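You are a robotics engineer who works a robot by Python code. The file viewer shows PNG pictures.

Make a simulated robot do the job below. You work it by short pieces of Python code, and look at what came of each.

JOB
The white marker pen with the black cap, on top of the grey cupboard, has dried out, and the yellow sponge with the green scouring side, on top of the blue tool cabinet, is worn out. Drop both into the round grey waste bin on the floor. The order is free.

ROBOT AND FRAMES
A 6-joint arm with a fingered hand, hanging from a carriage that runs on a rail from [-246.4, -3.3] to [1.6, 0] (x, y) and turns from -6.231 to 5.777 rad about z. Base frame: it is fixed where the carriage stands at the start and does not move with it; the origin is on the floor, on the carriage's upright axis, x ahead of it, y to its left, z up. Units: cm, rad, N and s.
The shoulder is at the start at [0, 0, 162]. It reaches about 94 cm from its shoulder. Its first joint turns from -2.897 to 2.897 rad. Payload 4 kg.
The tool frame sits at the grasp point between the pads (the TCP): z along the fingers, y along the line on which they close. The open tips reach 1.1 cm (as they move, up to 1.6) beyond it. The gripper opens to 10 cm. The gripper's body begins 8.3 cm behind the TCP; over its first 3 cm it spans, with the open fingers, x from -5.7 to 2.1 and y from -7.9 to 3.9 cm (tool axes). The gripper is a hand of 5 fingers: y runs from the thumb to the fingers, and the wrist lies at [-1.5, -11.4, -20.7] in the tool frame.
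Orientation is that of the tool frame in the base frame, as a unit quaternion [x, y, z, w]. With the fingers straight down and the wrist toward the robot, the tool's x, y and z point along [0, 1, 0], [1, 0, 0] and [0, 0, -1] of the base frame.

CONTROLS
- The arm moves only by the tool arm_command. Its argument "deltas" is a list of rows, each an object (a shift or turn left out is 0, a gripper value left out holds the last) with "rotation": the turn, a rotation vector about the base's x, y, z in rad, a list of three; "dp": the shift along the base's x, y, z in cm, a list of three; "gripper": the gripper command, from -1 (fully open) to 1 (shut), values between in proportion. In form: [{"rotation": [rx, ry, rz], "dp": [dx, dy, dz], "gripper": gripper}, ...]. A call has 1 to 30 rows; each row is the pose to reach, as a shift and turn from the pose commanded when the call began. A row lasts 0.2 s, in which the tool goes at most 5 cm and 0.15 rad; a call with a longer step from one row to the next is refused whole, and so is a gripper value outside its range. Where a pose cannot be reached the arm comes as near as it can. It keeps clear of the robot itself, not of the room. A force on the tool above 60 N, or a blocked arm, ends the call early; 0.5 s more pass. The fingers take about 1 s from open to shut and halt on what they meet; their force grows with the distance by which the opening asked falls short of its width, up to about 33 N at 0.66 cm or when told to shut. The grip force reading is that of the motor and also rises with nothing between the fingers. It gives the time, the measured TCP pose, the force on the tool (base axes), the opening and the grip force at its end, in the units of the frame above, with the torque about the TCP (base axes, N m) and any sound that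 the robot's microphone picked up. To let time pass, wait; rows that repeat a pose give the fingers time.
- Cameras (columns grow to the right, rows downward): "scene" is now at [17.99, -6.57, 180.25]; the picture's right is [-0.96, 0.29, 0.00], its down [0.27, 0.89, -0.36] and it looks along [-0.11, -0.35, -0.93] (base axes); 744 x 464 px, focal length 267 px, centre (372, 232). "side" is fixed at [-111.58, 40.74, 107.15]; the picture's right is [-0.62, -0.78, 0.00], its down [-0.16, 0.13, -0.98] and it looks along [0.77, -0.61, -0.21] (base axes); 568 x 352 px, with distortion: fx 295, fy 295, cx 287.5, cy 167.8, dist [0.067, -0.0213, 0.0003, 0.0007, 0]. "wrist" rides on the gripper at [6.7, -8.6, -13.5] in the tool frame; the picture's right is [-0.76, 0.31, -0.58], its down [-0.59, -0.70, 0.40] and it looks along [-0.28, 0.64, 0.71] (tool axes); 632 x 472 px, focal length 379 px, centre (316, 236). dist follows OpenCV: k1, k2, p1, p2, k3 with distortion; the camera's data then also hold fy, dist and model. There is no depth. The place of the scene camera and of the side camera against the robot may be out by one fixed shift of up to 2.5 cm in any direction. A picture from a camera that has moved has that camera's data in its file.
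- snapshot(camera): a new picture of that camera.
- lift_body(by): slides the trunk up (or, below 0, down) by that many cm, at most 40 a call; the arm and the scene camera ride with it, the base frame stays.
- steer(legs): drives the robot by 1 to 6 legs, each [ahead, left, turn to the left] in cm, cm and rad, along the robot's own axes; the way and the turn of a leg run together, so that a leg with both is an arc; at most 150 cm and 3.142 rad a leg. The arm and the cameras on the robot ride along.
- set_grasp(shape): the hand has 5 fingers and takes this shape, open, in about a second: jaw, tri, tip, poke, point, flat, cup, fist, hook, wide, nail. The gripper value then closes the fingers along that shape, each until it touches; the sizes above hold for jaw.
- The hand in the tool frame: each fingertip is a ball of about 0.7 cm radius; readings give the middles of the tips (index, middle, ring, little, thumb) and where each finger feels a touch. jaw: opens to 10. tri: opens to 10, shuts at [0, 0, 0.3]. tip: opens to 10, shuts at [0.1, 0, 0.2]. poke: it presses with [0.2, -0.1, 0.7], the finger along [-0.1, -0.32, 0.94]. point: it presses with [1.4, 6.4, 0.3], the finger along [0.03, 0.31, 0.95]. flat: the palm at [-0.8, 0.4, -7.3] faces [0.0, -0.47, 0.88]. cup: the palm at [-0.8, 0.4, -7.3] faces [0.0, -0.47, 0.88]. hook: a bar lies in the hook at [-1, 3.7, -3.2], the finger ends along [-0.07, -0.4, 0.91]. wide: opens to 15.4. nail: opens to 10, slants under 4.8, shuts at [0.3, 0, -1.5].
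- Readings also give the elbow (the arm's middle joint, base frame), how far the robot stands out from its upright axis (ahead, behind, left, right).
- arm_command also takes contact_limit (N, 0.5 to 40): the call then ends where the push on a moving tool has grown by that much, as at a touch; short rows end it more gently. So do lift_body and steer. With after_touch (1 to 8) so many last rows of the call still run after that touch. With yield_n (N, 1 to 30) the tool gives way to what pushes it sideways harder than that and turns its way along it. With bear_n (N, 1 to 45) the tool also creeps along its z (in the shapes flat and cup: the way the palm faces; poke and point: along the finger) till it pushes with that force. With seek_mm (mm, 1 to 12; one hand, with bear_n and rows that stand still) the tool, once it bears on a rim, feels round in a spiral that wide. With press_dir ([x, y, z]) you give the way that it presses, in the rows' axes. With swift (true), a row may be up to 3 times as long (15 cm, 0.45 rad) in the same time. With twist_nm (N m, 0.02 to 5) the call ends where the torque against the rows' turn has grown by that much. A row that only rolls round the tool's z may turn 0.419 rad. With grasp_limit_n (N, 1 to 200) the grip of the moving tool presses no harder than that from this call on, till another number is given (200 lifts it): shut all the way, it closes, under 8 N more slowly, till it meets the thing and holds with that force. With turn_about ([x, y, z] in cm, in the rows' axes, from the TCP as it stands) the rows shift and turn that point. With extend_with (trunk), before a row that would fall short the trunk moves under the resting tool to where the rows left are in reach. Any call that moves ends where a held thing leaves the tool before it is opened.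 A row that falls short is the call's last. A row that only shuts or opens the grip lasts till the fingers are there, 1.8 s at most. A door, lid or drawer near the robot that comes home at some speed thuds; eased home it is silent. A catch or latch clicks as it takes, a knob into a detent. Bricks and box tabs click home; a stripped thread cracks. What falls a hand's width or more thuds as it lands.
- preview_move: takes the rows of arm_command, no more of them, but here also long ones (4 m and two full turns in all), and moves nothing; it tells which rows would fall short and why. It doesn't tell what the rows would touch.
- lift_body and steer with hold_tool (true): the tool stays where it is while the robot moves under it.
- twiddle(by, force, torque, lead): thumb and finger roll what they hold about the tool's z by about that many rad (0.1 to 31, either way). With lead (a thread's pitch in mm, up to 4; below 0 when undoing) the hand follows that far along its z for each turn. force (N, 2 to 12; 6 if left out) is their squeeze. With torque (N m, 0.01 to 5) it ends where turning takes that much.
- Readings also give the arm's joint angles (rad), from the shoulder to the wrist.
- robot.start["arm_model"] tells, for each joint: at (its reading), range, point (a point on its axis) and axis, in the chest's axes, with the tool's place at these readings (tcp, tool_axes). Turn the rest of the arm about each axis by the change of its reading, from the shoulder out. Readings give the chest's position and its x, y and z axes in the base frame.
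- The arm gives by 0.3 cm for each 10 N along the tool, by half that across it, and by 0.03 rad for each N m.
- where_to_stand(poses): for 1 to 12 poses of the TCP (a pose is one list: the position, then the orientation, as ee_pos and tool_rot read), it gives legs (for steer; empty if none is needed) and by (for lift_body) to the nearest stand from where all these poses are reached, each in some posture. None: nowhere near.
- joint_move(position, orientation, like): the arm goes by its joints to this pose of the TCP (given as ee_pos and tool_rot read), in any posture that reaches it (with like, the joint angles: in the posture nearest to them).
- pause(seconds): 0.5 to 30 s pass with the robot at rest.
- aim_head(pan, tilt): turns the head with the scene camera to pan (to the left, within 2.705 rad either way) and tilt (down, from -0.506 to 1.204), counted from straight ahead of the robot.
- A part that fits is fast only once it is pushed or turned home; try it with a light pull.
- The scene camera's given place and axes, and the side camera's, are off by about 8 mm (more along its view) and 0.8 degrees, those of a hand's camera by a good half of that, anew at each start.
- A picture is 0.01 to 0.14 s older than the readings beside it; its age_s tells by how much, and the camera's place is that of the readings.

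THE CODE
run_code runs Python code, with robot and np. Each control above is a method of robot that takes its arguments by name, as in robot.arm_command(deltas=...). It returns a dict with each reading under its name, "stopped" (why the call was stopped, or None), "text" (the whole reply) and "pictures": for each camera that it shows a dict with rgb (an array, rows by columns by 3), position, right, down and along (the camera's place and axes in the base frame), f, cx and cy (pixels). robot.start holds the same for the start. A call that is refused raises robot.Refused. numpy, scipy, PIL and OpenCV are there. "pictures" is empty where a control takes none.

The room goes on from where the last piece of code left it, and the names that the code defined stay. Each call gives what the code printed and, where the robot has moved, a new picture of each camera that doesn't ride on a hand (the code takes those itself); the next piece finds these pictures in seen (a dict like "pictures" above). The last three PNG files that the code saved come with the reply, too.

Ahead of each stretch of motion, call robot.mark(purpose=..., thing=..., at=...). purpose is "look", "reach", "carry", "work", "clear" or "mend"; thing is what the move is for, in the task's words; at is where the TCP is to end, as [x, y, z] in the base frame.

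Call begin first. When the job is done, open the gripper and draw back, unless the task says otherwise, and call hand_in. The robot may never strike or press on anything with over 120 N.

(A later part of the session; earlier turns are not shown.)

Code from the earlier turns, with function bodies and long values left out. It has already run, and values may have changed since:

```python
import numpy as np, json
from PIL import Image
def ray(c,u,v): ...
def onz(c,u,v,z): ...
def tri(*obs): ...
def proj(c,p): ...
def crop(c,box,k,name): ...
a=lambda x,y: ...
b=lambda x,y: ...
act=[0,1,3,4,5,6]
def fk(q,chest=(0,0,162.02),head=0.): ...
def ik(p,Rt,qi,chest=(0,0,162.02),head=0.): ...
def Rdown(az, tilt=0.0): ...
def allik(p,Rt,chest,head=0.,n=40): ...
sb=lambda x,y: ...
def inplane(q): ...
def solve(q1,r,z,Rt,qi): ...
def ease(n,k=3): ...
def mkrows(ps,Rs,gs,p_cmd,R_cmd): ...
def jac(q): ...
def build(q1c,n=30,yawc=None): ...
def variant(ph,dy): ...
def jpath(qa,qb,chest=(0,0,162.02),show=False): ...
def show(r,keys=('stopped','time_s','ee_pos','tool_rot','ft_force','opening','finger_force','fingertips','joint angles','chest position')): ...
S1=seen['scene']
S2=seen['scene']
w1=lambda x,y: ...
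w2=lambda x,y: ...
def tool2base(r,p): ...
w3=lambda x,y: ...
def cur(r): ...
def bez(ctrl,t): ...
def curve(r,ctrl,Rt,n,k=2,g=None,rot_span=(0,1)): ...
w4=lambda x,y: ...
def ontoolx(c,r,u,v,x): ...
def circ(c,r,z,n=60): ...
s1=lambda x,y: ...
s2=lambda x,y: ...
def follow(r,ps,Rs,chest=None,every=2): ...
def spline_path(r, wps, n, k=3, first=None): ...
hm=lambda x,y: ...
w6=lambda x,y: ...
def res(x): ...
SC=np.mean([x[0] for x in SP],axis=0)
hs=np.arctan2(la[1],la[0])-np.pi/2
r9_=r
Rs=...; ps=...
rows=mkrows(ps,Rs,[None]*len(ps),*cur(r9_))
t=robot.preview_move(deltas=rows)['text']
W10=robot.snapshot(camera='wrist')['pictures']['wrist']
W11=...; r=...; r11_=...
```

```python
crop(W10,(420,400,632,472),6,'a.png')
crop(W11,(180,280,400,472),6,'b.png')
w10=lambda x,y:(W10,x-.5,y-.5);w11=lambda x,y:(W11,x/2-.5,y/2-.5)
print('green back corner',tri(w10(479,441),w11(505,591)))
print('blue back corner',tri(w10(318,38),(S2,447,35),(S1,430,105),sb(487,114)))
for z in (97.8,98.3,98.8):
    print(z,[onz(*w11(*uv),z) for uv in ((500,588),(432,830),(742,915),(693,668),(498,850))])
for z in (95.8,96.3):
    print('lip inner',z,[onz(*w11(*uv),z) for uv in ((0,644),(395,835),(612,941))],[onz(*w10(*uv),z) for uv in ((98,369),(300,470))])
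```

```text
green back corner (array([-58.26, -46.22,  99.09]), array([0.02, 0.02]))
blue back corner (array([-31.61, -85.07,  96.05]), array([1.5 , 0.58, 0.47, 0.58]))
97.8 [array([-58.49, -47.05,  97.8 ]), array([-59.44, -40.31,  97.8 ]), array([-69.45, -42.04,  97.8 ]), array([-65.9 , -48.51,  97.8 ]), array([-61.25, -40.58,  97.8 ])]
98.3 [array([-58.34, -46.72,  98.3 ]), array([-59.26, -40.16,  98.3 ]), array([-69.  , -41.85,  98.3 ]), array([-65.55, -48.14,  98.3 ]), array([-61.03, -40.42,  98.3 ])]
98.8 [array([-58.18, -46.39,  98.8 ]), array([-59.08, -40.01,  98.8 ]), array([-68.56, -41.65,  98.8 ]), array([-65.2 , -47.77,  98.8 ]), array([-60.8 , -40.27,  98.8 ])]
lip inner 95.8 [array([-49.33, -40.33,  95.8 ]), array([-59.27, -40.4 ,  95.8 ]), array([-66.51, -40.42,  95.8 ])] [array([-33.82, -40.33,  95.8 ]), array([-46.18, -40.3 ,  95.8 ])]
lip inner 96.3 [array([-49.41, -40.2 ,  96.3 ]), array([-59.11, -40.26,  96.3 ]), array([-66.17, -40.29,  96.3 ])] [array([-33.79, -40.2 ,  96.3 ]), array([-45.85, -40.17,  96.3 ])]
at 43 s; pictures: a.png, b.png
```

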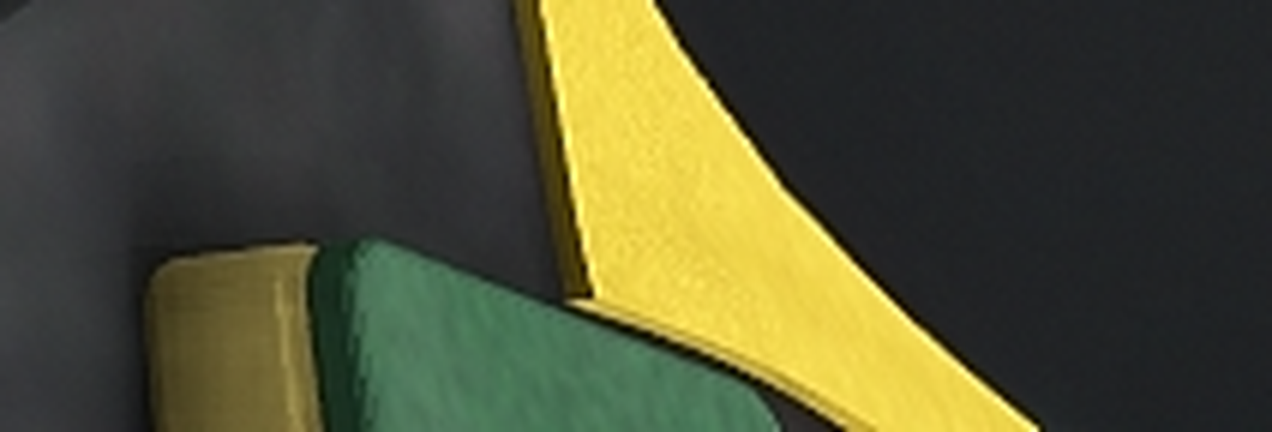

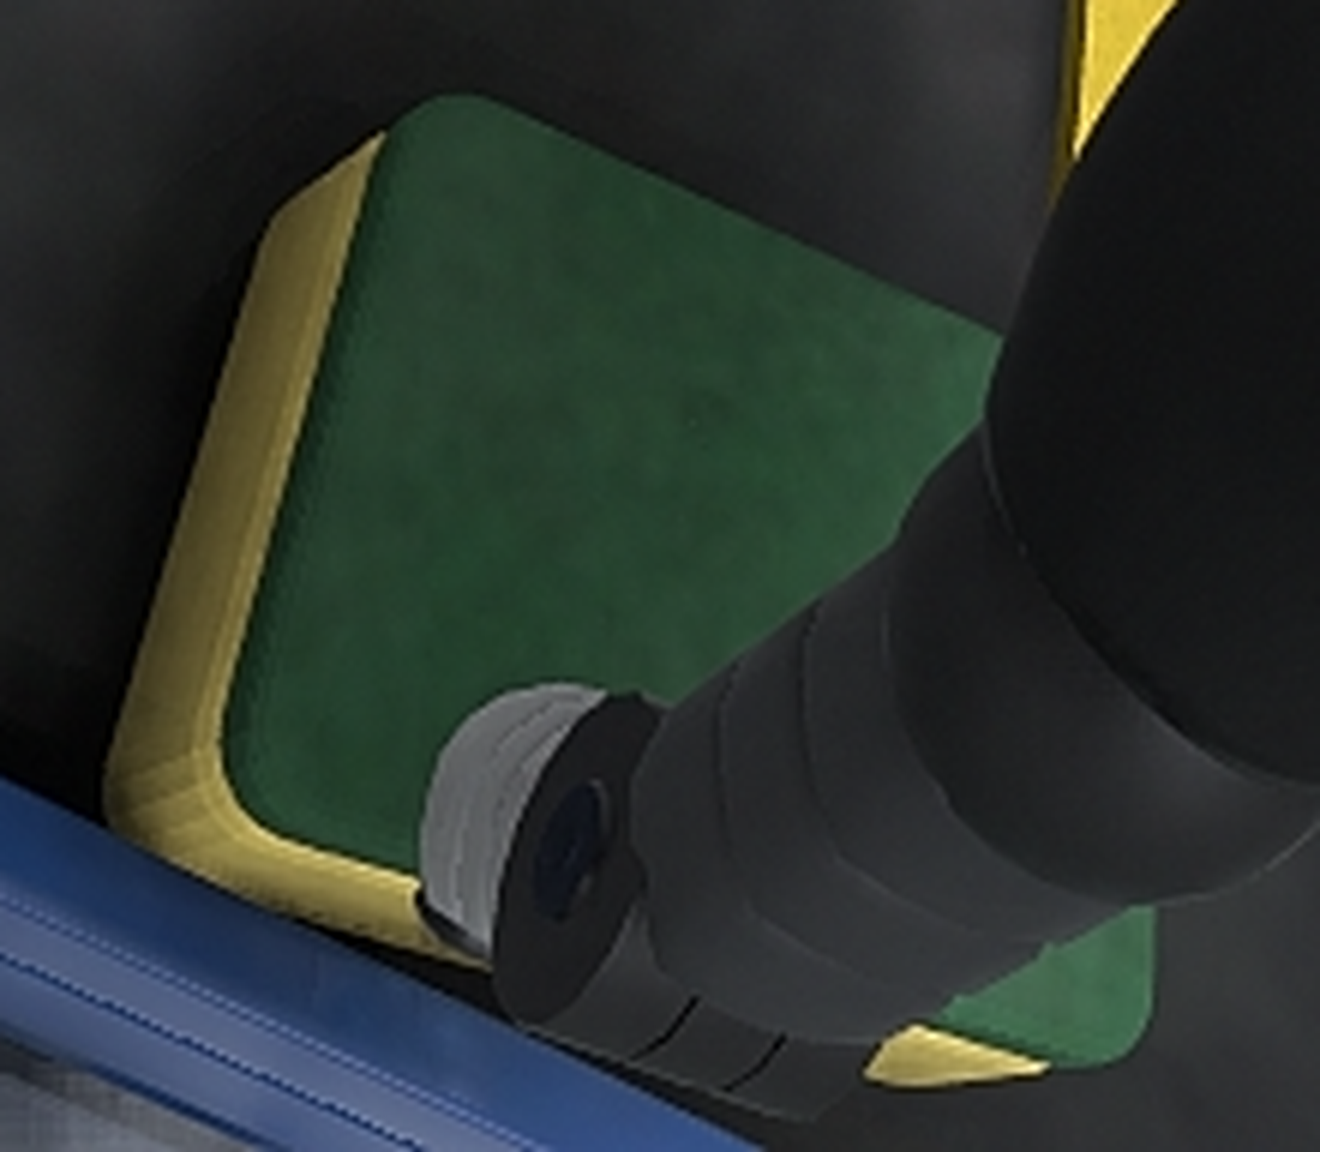

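```python
hs=-1.39;Rs_=Rdown(hs,-0.04);GS=np.array([-63.3,-43.95,97.6])+0.7*Rdown(hs)[:,0];print(GS)
robot.mark(purpose='reach',thing='yellow sponge with the green scouring side',at=[float(GS[0]),float(GS[1]),98.])
rows,ps,Rs=curve(r11_,[[GS[0],GS[1],102.5],[GS[0],GS[1],101.5],GS],Rs_,14,k=1,rot_span=(0,0.65))
follow(r11_,ps,Rs);t=robot.preview_move(deltas=rows)['text'];print(t)
if t.startswith('every'):
    r=robot.arm_command(deltas=rows,contact_limit=2.5);show(r);r12_=r
    W12=robot.snapshot(camera='wrist')['pictures']['wrist'];Image.fromarray(W12['rgb']).resize((1264,944),Image.LANCZOS).save('a.png')
    crop(robot.snapshot(camera='side')['pictures']['side'],(350,80,470,160),9,'b.png')
```

```text
[-62.61 -43.82  97.6 ]
1 [-60.   -44.12 103.84] [ 2.65  0.61  1.21 -1.34 -0.94  0.35] e0.00 dq0.04 elb [-41. -12. 121.]
3 [-60.98 -44.01 103.23] [ 2.65  0.66  1.1  -1.33 -0.94  0.27] e0.00 dq0.06 elb [-43. -12. 122.]
5 [-61.82 -43.91 102.44] [ 2.65  0.71  0.98 -1.31 -0.95  0.18] e0.00 dq0.06 elb [-44. -13. 123.]
7 [-62.34 -43.85 101.41] [ 2.65  0.75  0.87 -1.27 -0.95  0.08] e0.00 dq0.05 elb [-45. -13. 125.]
9 [-62.55 -43.83 100.27] [ 2.64  0.78  0.77 -1.23 -0.96 -0.03] e0.00 dq0.05 elb [-45. -14. 126.]
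11 [-62.6  -43.83  99.11] [ 2.64  0.78  0.74 -1.18 -0.95 -0.09] e0.00 dq0.03 elb [-45. -14. 126.]
13 [-62.61 -43.82  97.95] [ 2.64  0.77  0.7  -1.13 -0.93 -0.15] e0.00 dq0.03 elb [-45. -14. 125.]
14 [-62.61 -43.82  97.6 ] [ 2.64  0.77  0.69 -1.11 -0.93 -0.16] e0.00 dq0.02 elb [-45. -14. 125.]
every row is in reach
fingertips at the last pose, as now bent (base frame): [[-61.1, -48.6, 97.2], [-62.7, -49.0, 97.0], [-64.3, -49.3, 97.4], [-65.9, -49.5, 99.2], [-63.4, -39.0, 97.5]]
time_s: 47.5
ee_pos: [-62.69, -43.94, 97.68]
tool_rot: [0.996, 0.091, 0.0, -0.021]
ft_force: [0.6, 0.4, 1.6]
moment: [0.1, 0.03, -0.05]
opening: 7.93
finger_force: 0.0
shape: jaw
fingertips: [[0.58, 4.91, 0.21], [-1.09, 5.03, 0.39], [-2.7, 4.99, 0.01], [-4.27, 4.81, -1.77], [-0.06, -5.07, 0.31]]
touch: [-, -, -, -, [0.05, -4.89, 0.85]]
joint angles: [2.634, 0.773, 0.0, 0.7, -1.124, -0.93, -0.152]
elbow: [-44.99, -14.34, 125.4]
joints allow a turn about the tool's z of: [2.094, -0.175]
trunk travel left (down, up): [-44.6, 15.4]
robot x, y, heading: [-20.4, -0.64, -0.007]
stands out: [26.6, 50.8, 9.6, 51.0]
chest position: [-20.01, -0.2, 149.32]
chest axes: [[1.0, -0.0014, 0.0], [0.0014, 1.0, 0.0], [0.0, 0.0, 1.0]]
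head pan, tilt: [-1.868, 1.201]
stopped in row 14: the force on the tool changed by as much as was asked; the commanded pose now lies on the row's line, as far along as the tool got
at 48 s; pictures: scene, side, a.png, b.png
```

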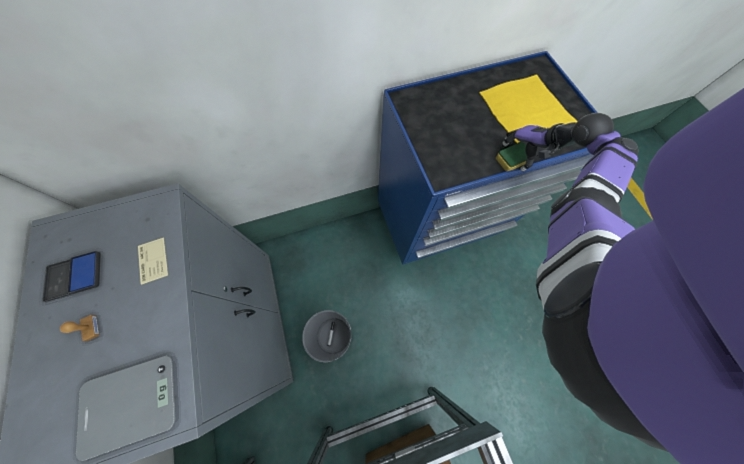

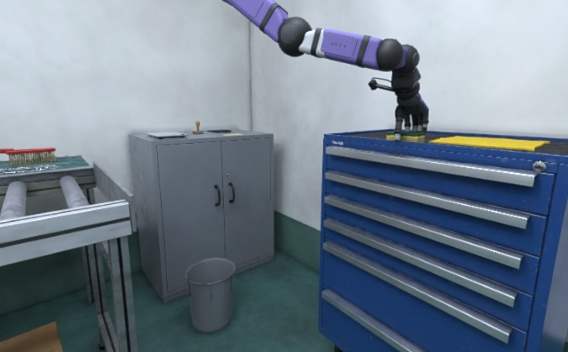

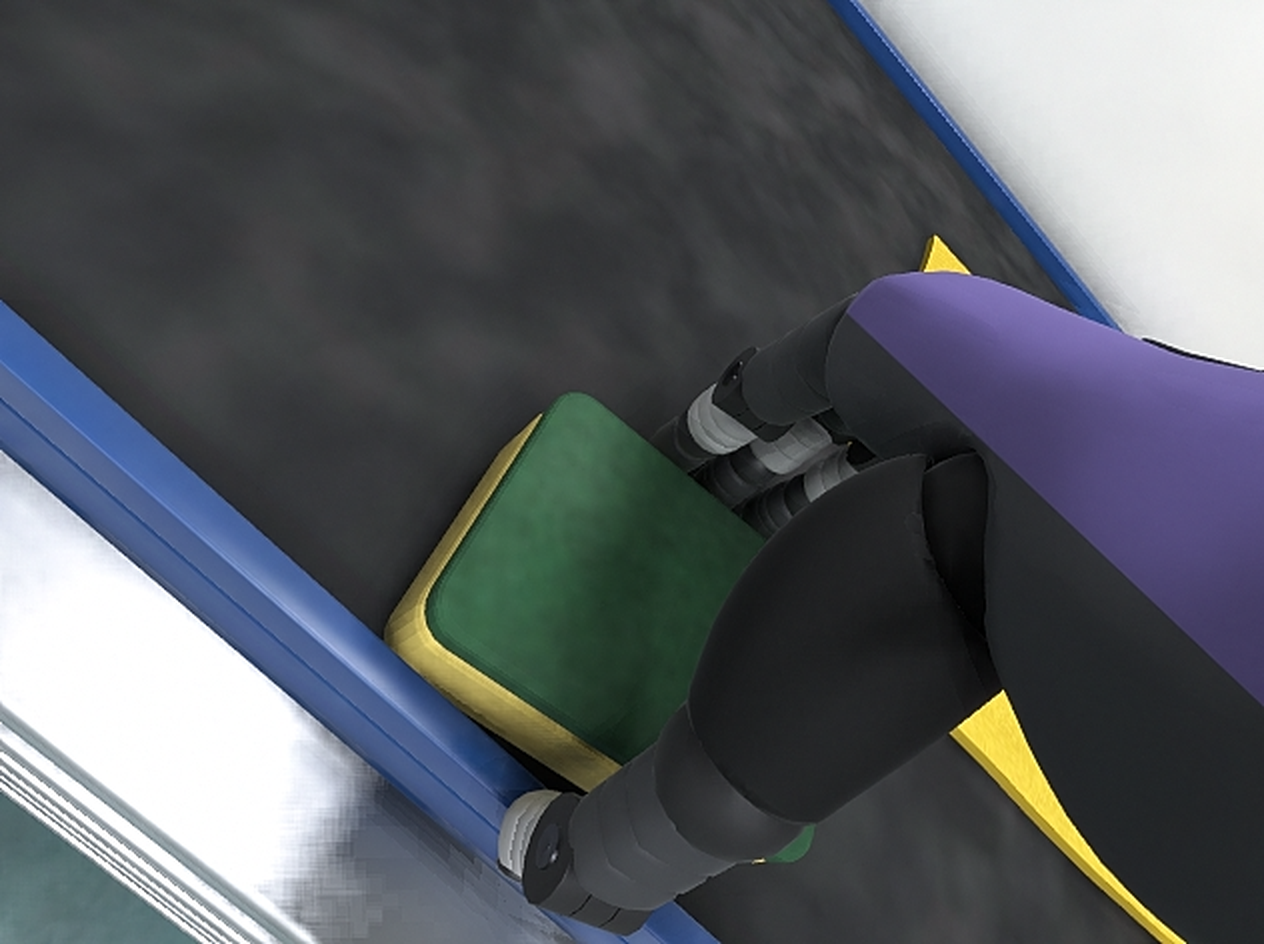

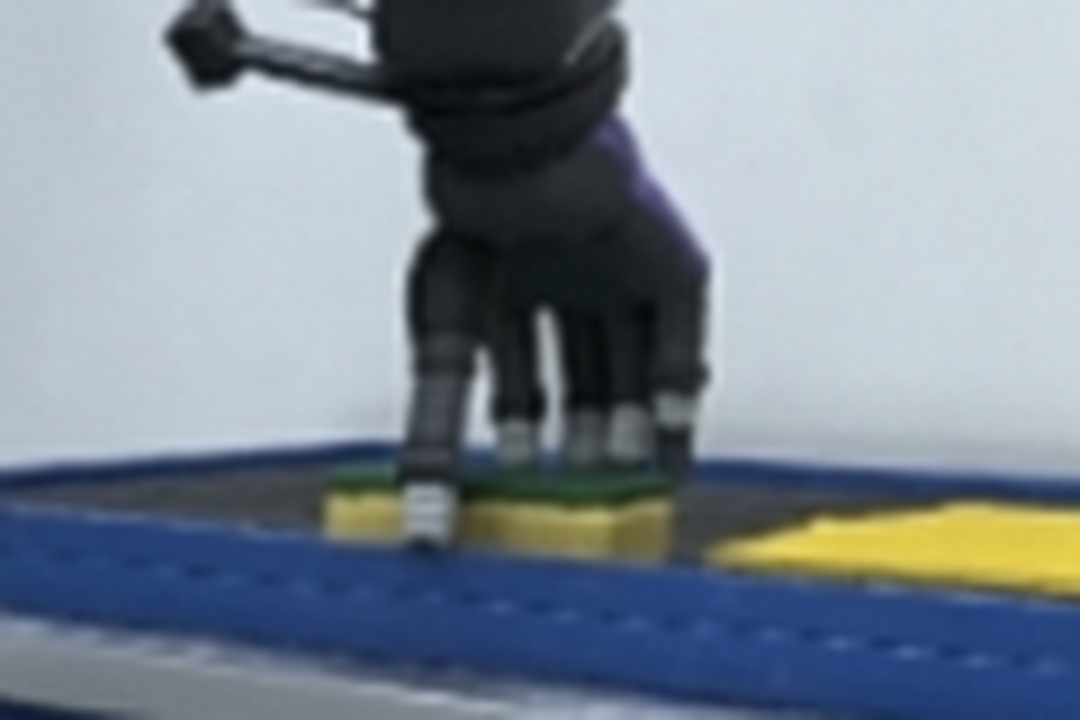

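```python
r=robot.arm_command(deltas=[{'dp':[0,0,0.35]},{'dp':[0,0,0.35],'gripper':-0.4},{'dp':[0,0,0.35],'gripper':1.0}],grasp_limit_n=9);show(r);r13_=r
W13=robot.snapshot(camera='wrist')['pictures']['wrist'];Image.fromarray(W13['rgb']).resize((1264,944),Image.LANCZOS).save('a.png')
crop(robot.snapshot(camera='side')['pictures']['side'],(350,80,470,160),9,'b.png')
```

```text
time_s: 49.2
ee_pos: [-62.57, -43.9, 98.09]
tool_rot: [0.996, 0.091, -0.001, -0.019]
ft_force: [0.4, 0.2, 0.9]
mean force: [-0.28, 0.01, -0.12]
moment: [0.01, -0.01, -0.02]
opening: 5.54
finger_force: 0.1
shape: jaw
fingertips: [[0.63, 3.3, 0.42], [-1.2, 3.25, 0.39], [-2.82, 3.19, 0.06], [-4.3, 3.94, -1.5], [-0.07, -3.94, 0.26]]
joint angles: [2.635, 0.773, 0.0, 0.714, -1.143, -0.934, -0.131]
elbow: [-44.99, -14.34, 125.4]
joints allow a turn about the tool's z of: [2.094, -0.175]
trunk travel left (down, up): [-44.6, 15.4]
robot x, y, heading: [-20.4, -0.64, -0.007]
stands out: [26.5, 50.9, 9.6, 50.3]
chest position: [-19.99, -0.3, 149.41]
chest axes: [[1.0, -0.0014, 0.0], [0.0014, 1.0, 0.0], [0.0, 0.0, 1.0]]
head pan, tilt: [-1.868, 1.201]
at 50 s; pictures: scene, side, a.png, b.png
```

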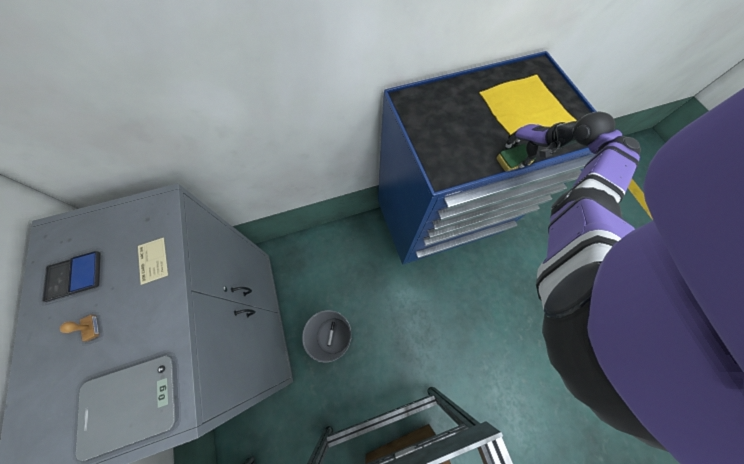

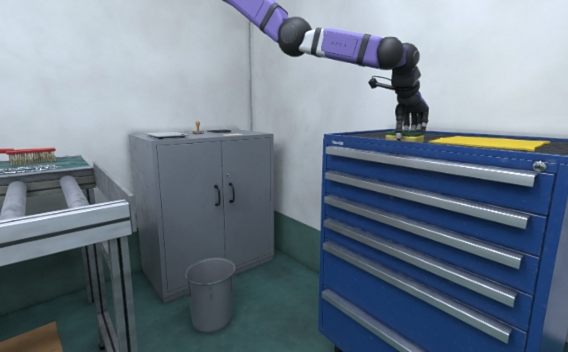

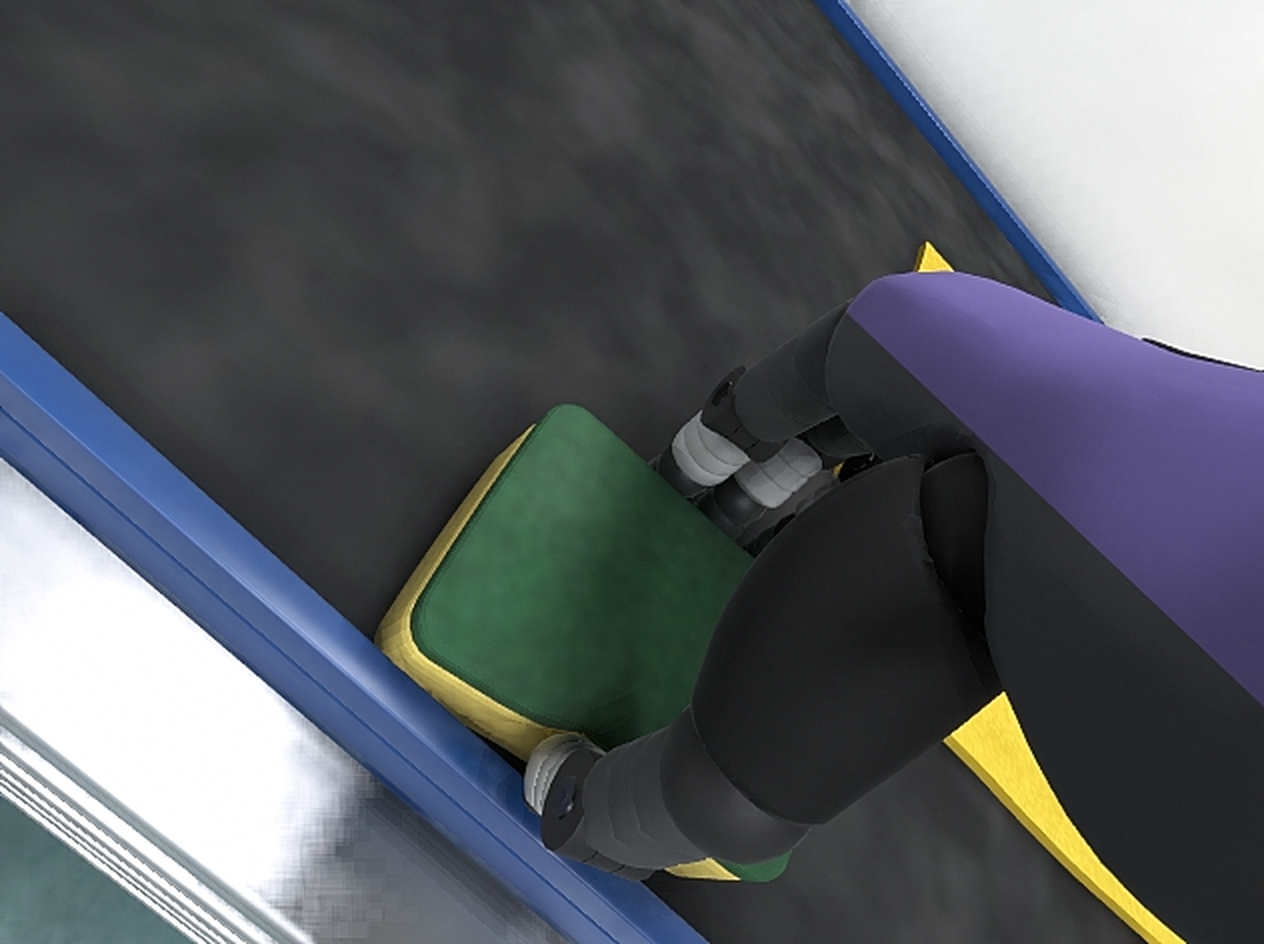

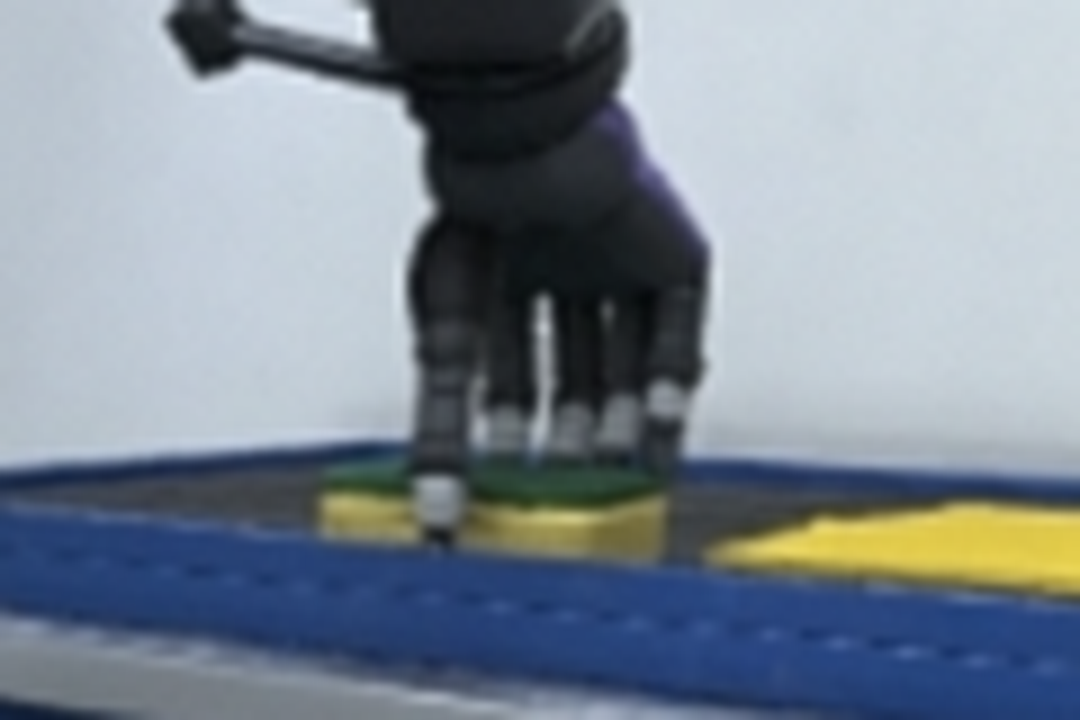

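```python
r=robot.snapshot(camera='wrist');print(r['text']);print([k for k in r])
Image.fromarray(r['pictures']['wrist']['rgb']).resize((1264,944),Image.LANCZOS).save('a.png')
if 'finger_force' not in r:
    r=robot.pause(seconds=0.5);show(r)
r14_=r
```

```text
taken
['stopped', 'text', 'taken', 'pictures']
time_s: 50.4
ee_pos: [-62.65, -43.95, 98.16]
tool_rot: [0.996, 0.09, -0.001, -0.019]
ft_force: [0.4, -2.1, 0.5]
mean force: [-0.27, -1.68, 0.91]
moment: [0.02, 0.0, -0.04]
opening: 3.92
finger_force: 0.1
shape: jaw
fingertips: [[0.63, 1.98, 0.41], [-1.15, 1.76, 0.47], [-2.81, 1.84, 0.1], [-4.28, 2.77, -1.03], [0.23, -3.97, 0.3]]
joint angles: [2.635, 0.773, 0.0, 0.714, -1.143, -0.932, -0.129]
elbow: [-44.99, -14.34, 125.4]
trunk travel left (down, up): [-44.6, 15.4]
robot x, y, heading: [-20.4, -0.64, -0.007]
stands out: [26.5, 50.9, 9.6, 49.4]
chest position: [-19.99, -0.33, 149.41]
chest axes: [[1.0, -0.0013, -0.0001], [0.0013, 1.0, -0.0004], [0.0001, 0.0003, 1.0]]
head pan, tilt: [-1.868, 1.201]
at 51 s; pictures: scene, side, a.png
```

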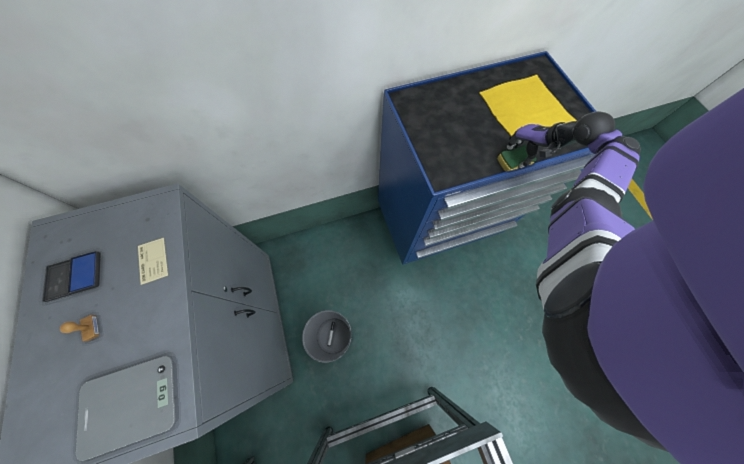

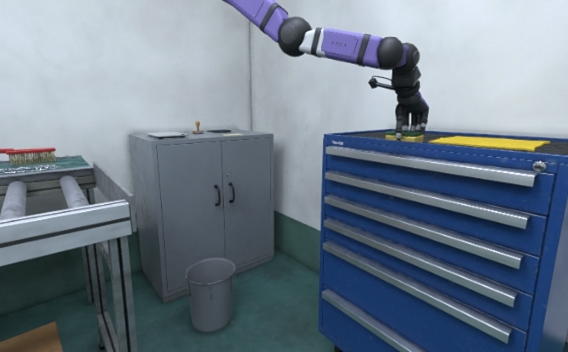

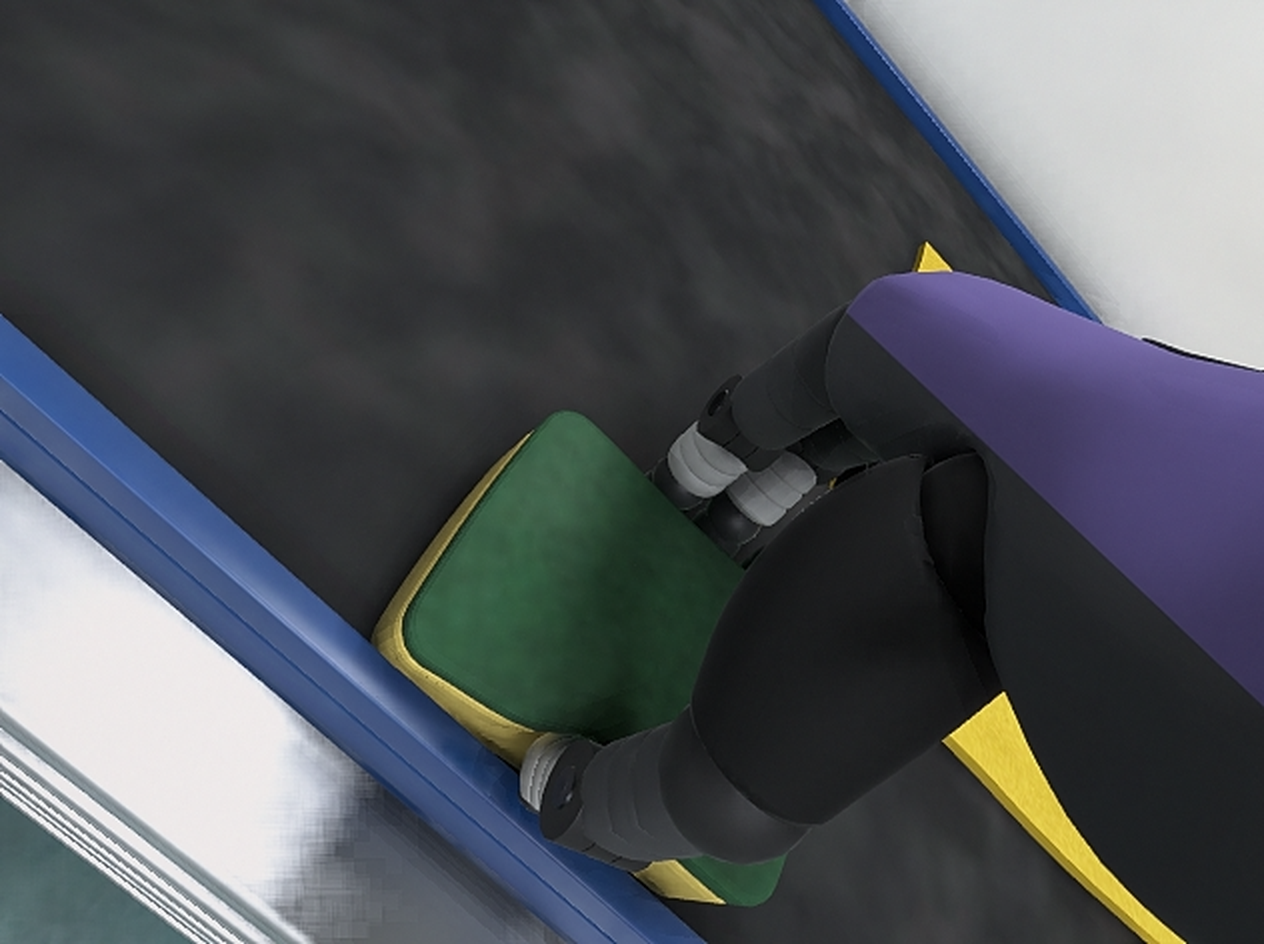

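```python
W14=robot.snapshot(camera='wrist')['pictures']['wrist'];Image.fromarray(W14['rgb']).resize((1264,944),Image.LANCZOS).save('a.png')
crop(robot.snapshot(camera='side')['pictures']['side'],(350,80,470,160),9,'b.png')
crop(robot.snapshot(camera='scene')['pictures']['scene'],(470,105,570,185),10,'c.png')
print(robot.preview_move(deltas=[{'dp':[0,0,1]}])['text'])
```

```text
every row is in reach
fingertips at the last pose, as now bent (base frame): [[-61.7, -45.9, 98.7], [-63.4, -45.7, 98.6], [-65.0, -45.9, 99.0], [-66.2, -47.0, 100.1], [-63.1, -39.9, 99.0]]
at 51 s; pictures: scene, side, a.png, b.png, c.png
```

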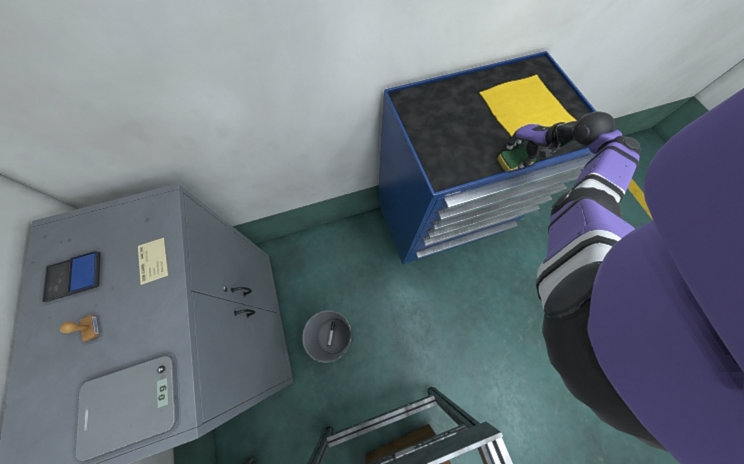

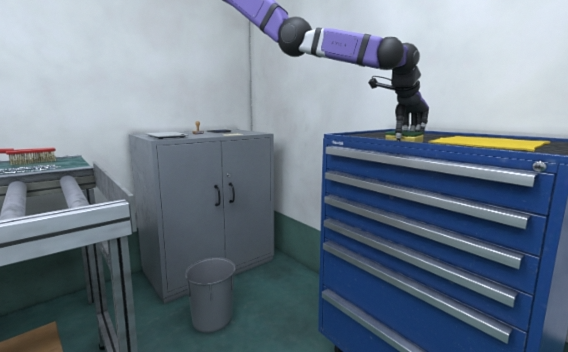

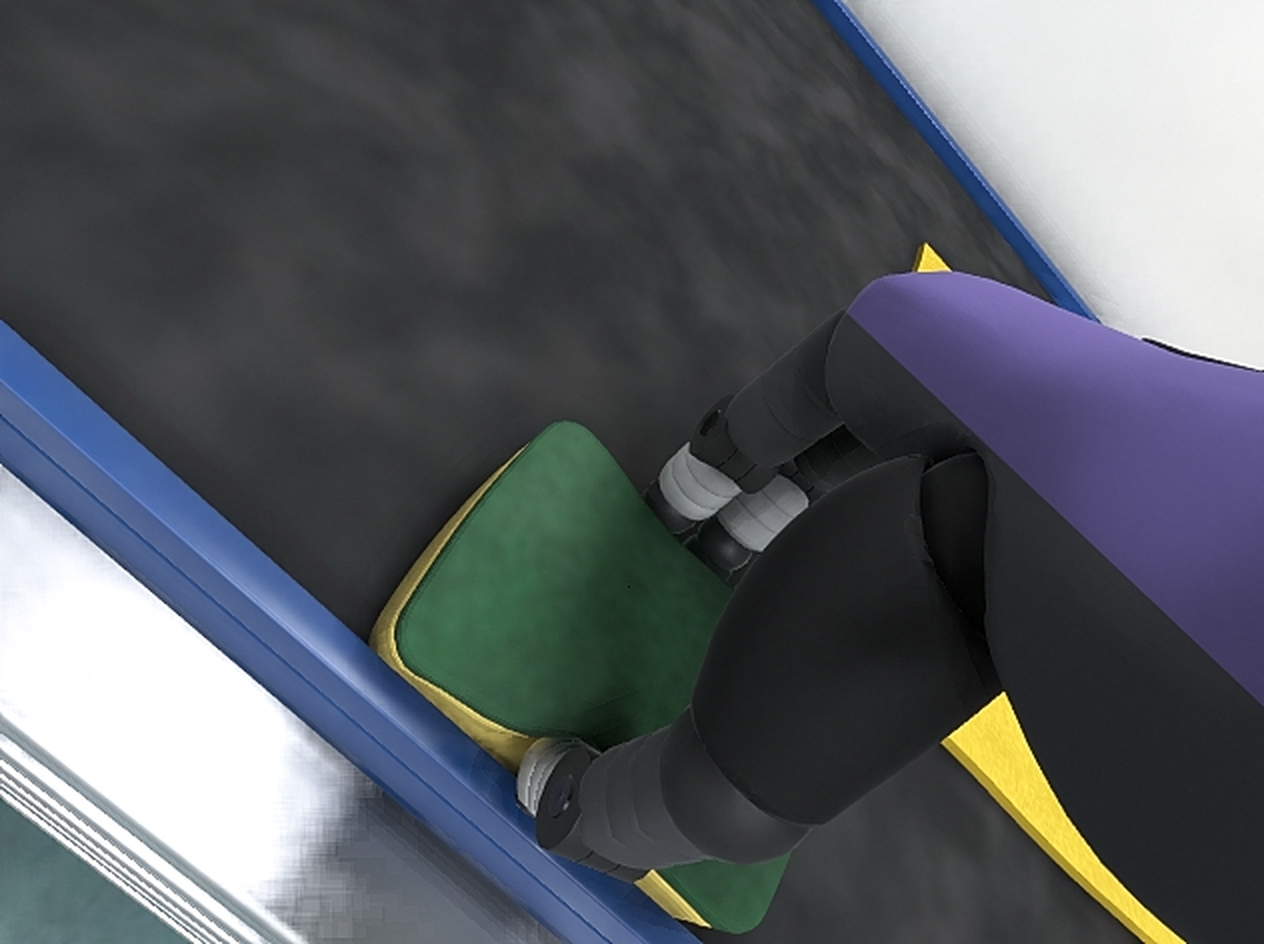

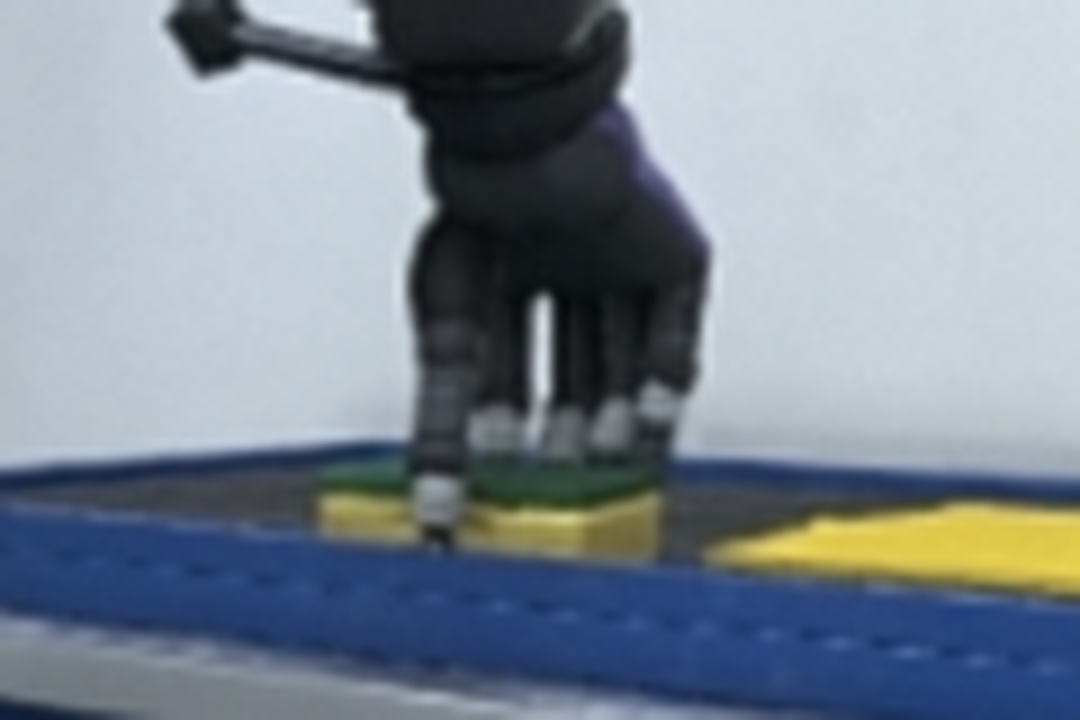

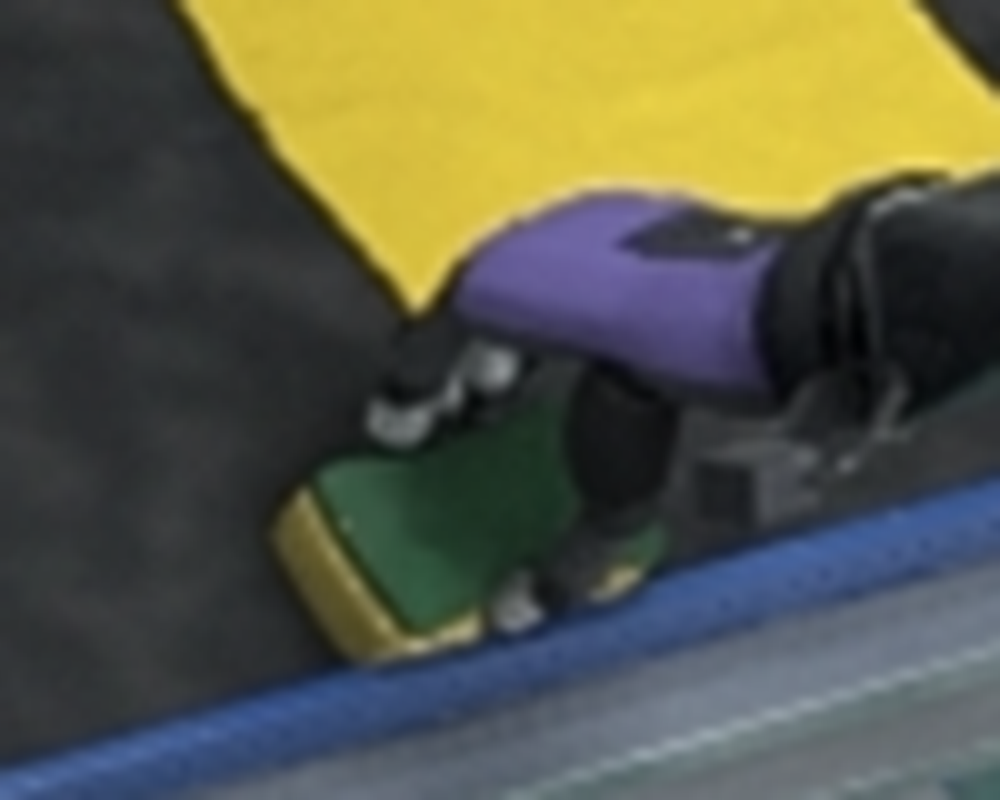

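```python
robot.mark(purpose='carry',thing='yellow sponge with the green scouring side',at=[19.5,-14.3,29.])
ps,Rs=spline_path(r14_,[(-62.6,-44.5,100.3,-1.40,-0.03),(-61.0,-44.7,103.3,-1.52,0.04)],7,k=1)
follow(r14_,ps,Rs)
rows=mkrows(ps,Rs,[None]*len(ps),*cur(r14_));t=robot.preview_move(deltas=rows)['text'];print(t)
if t.startswith('every'):
    r=robot.arm_command(deltas=rows);show(r);r15_=r
    W15=robot.snapshot(camera='wrist')['pictures']['wrist'];Image.fromarray(W15['rgb']).resize((1264,944),Image.LANCZOS).save('a.png')
    crop(robot.snapshot(camera='side')['pictures']['side'],(350,80,470,160),9,'b.png')
```

```text
len 5.7 maxstep 0.92
1 [-62.65 -44.12  98.68] [ 2.64  0.78  0.72 -1.15 -0.94 -0.12] e0.00 dq0.01 elb [-45. -14. 126.]
3 [-62.59 -44.52 100.47] [ 2.64  0.78  0.77 -1.21 -0.95 -0.03] e0.00 dq0.05 elb [-45. -14. 126.]
5 [-61.91 -44.66 102.15] [ 2.64  0.74  0.91 -1.28 -0.95  0.12] e0.00 dq0.08 elb [-44. -14. 124.]
7 [-61.  -44.7 103.3] [ 2.64  0.68  1.06 -1.32 -0.94  0.25] e0.00 dq0.06 elb [-43. -13. 123.]
every row is in reach
fingertips at the last pose, as now bent (base frame): [[-60.3, -46.7, 103.0], [-62.0, -46.3, 102.8], [-63.6, -46.3, 103.2], [-65.0, -47.1, 104.5], [-60.9, -40.7, 102.8]]
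time_s: 52.5
ee_pos: [-60.86, -44.56, 103.25]
tool_rot: [0.999, 0.027, -0.002, 0.017]
ft_force: [-0.9, 0.9, 0.5]
moment: [-0.02, 0.01, 0.01]
opening: 1.76
finger_force: 9.3
shape: jaw
fingertips: [[0.55, 0.74, 0.17], [-1.05, 0.41, 0.43], [-2.8, 0.42, 0.2], [-4.25, 0.25, -1.28], [0.34, -3.18, 0.26]]
joint angles: [2.637, 0.672, 0.0, 1.07, -1.326, -0.949, 0.258]
elbow: [-43.09, -12.7, 122.66]
joints allow a turn about the tool's z of: [0.698, -0.524]
trunk travel left (down, up): [-44.6, 15.4]
robot x, y, heading: [-20.4, -0.64, -0.007]
stands out: [26.5, 50.1, 9.6, 48.5]
chest position: [-20.0, -0.31, 149.41]
chest axes: [[1.0, -0.0014, -0.0001], [0.0014, 1.0, -0.0001], [0.0001, 0.0001, 1.0]]
head pan, tilt: [-1.868, 1.201]
at 53 s; pictures: scene, side, a.png, b.png
```

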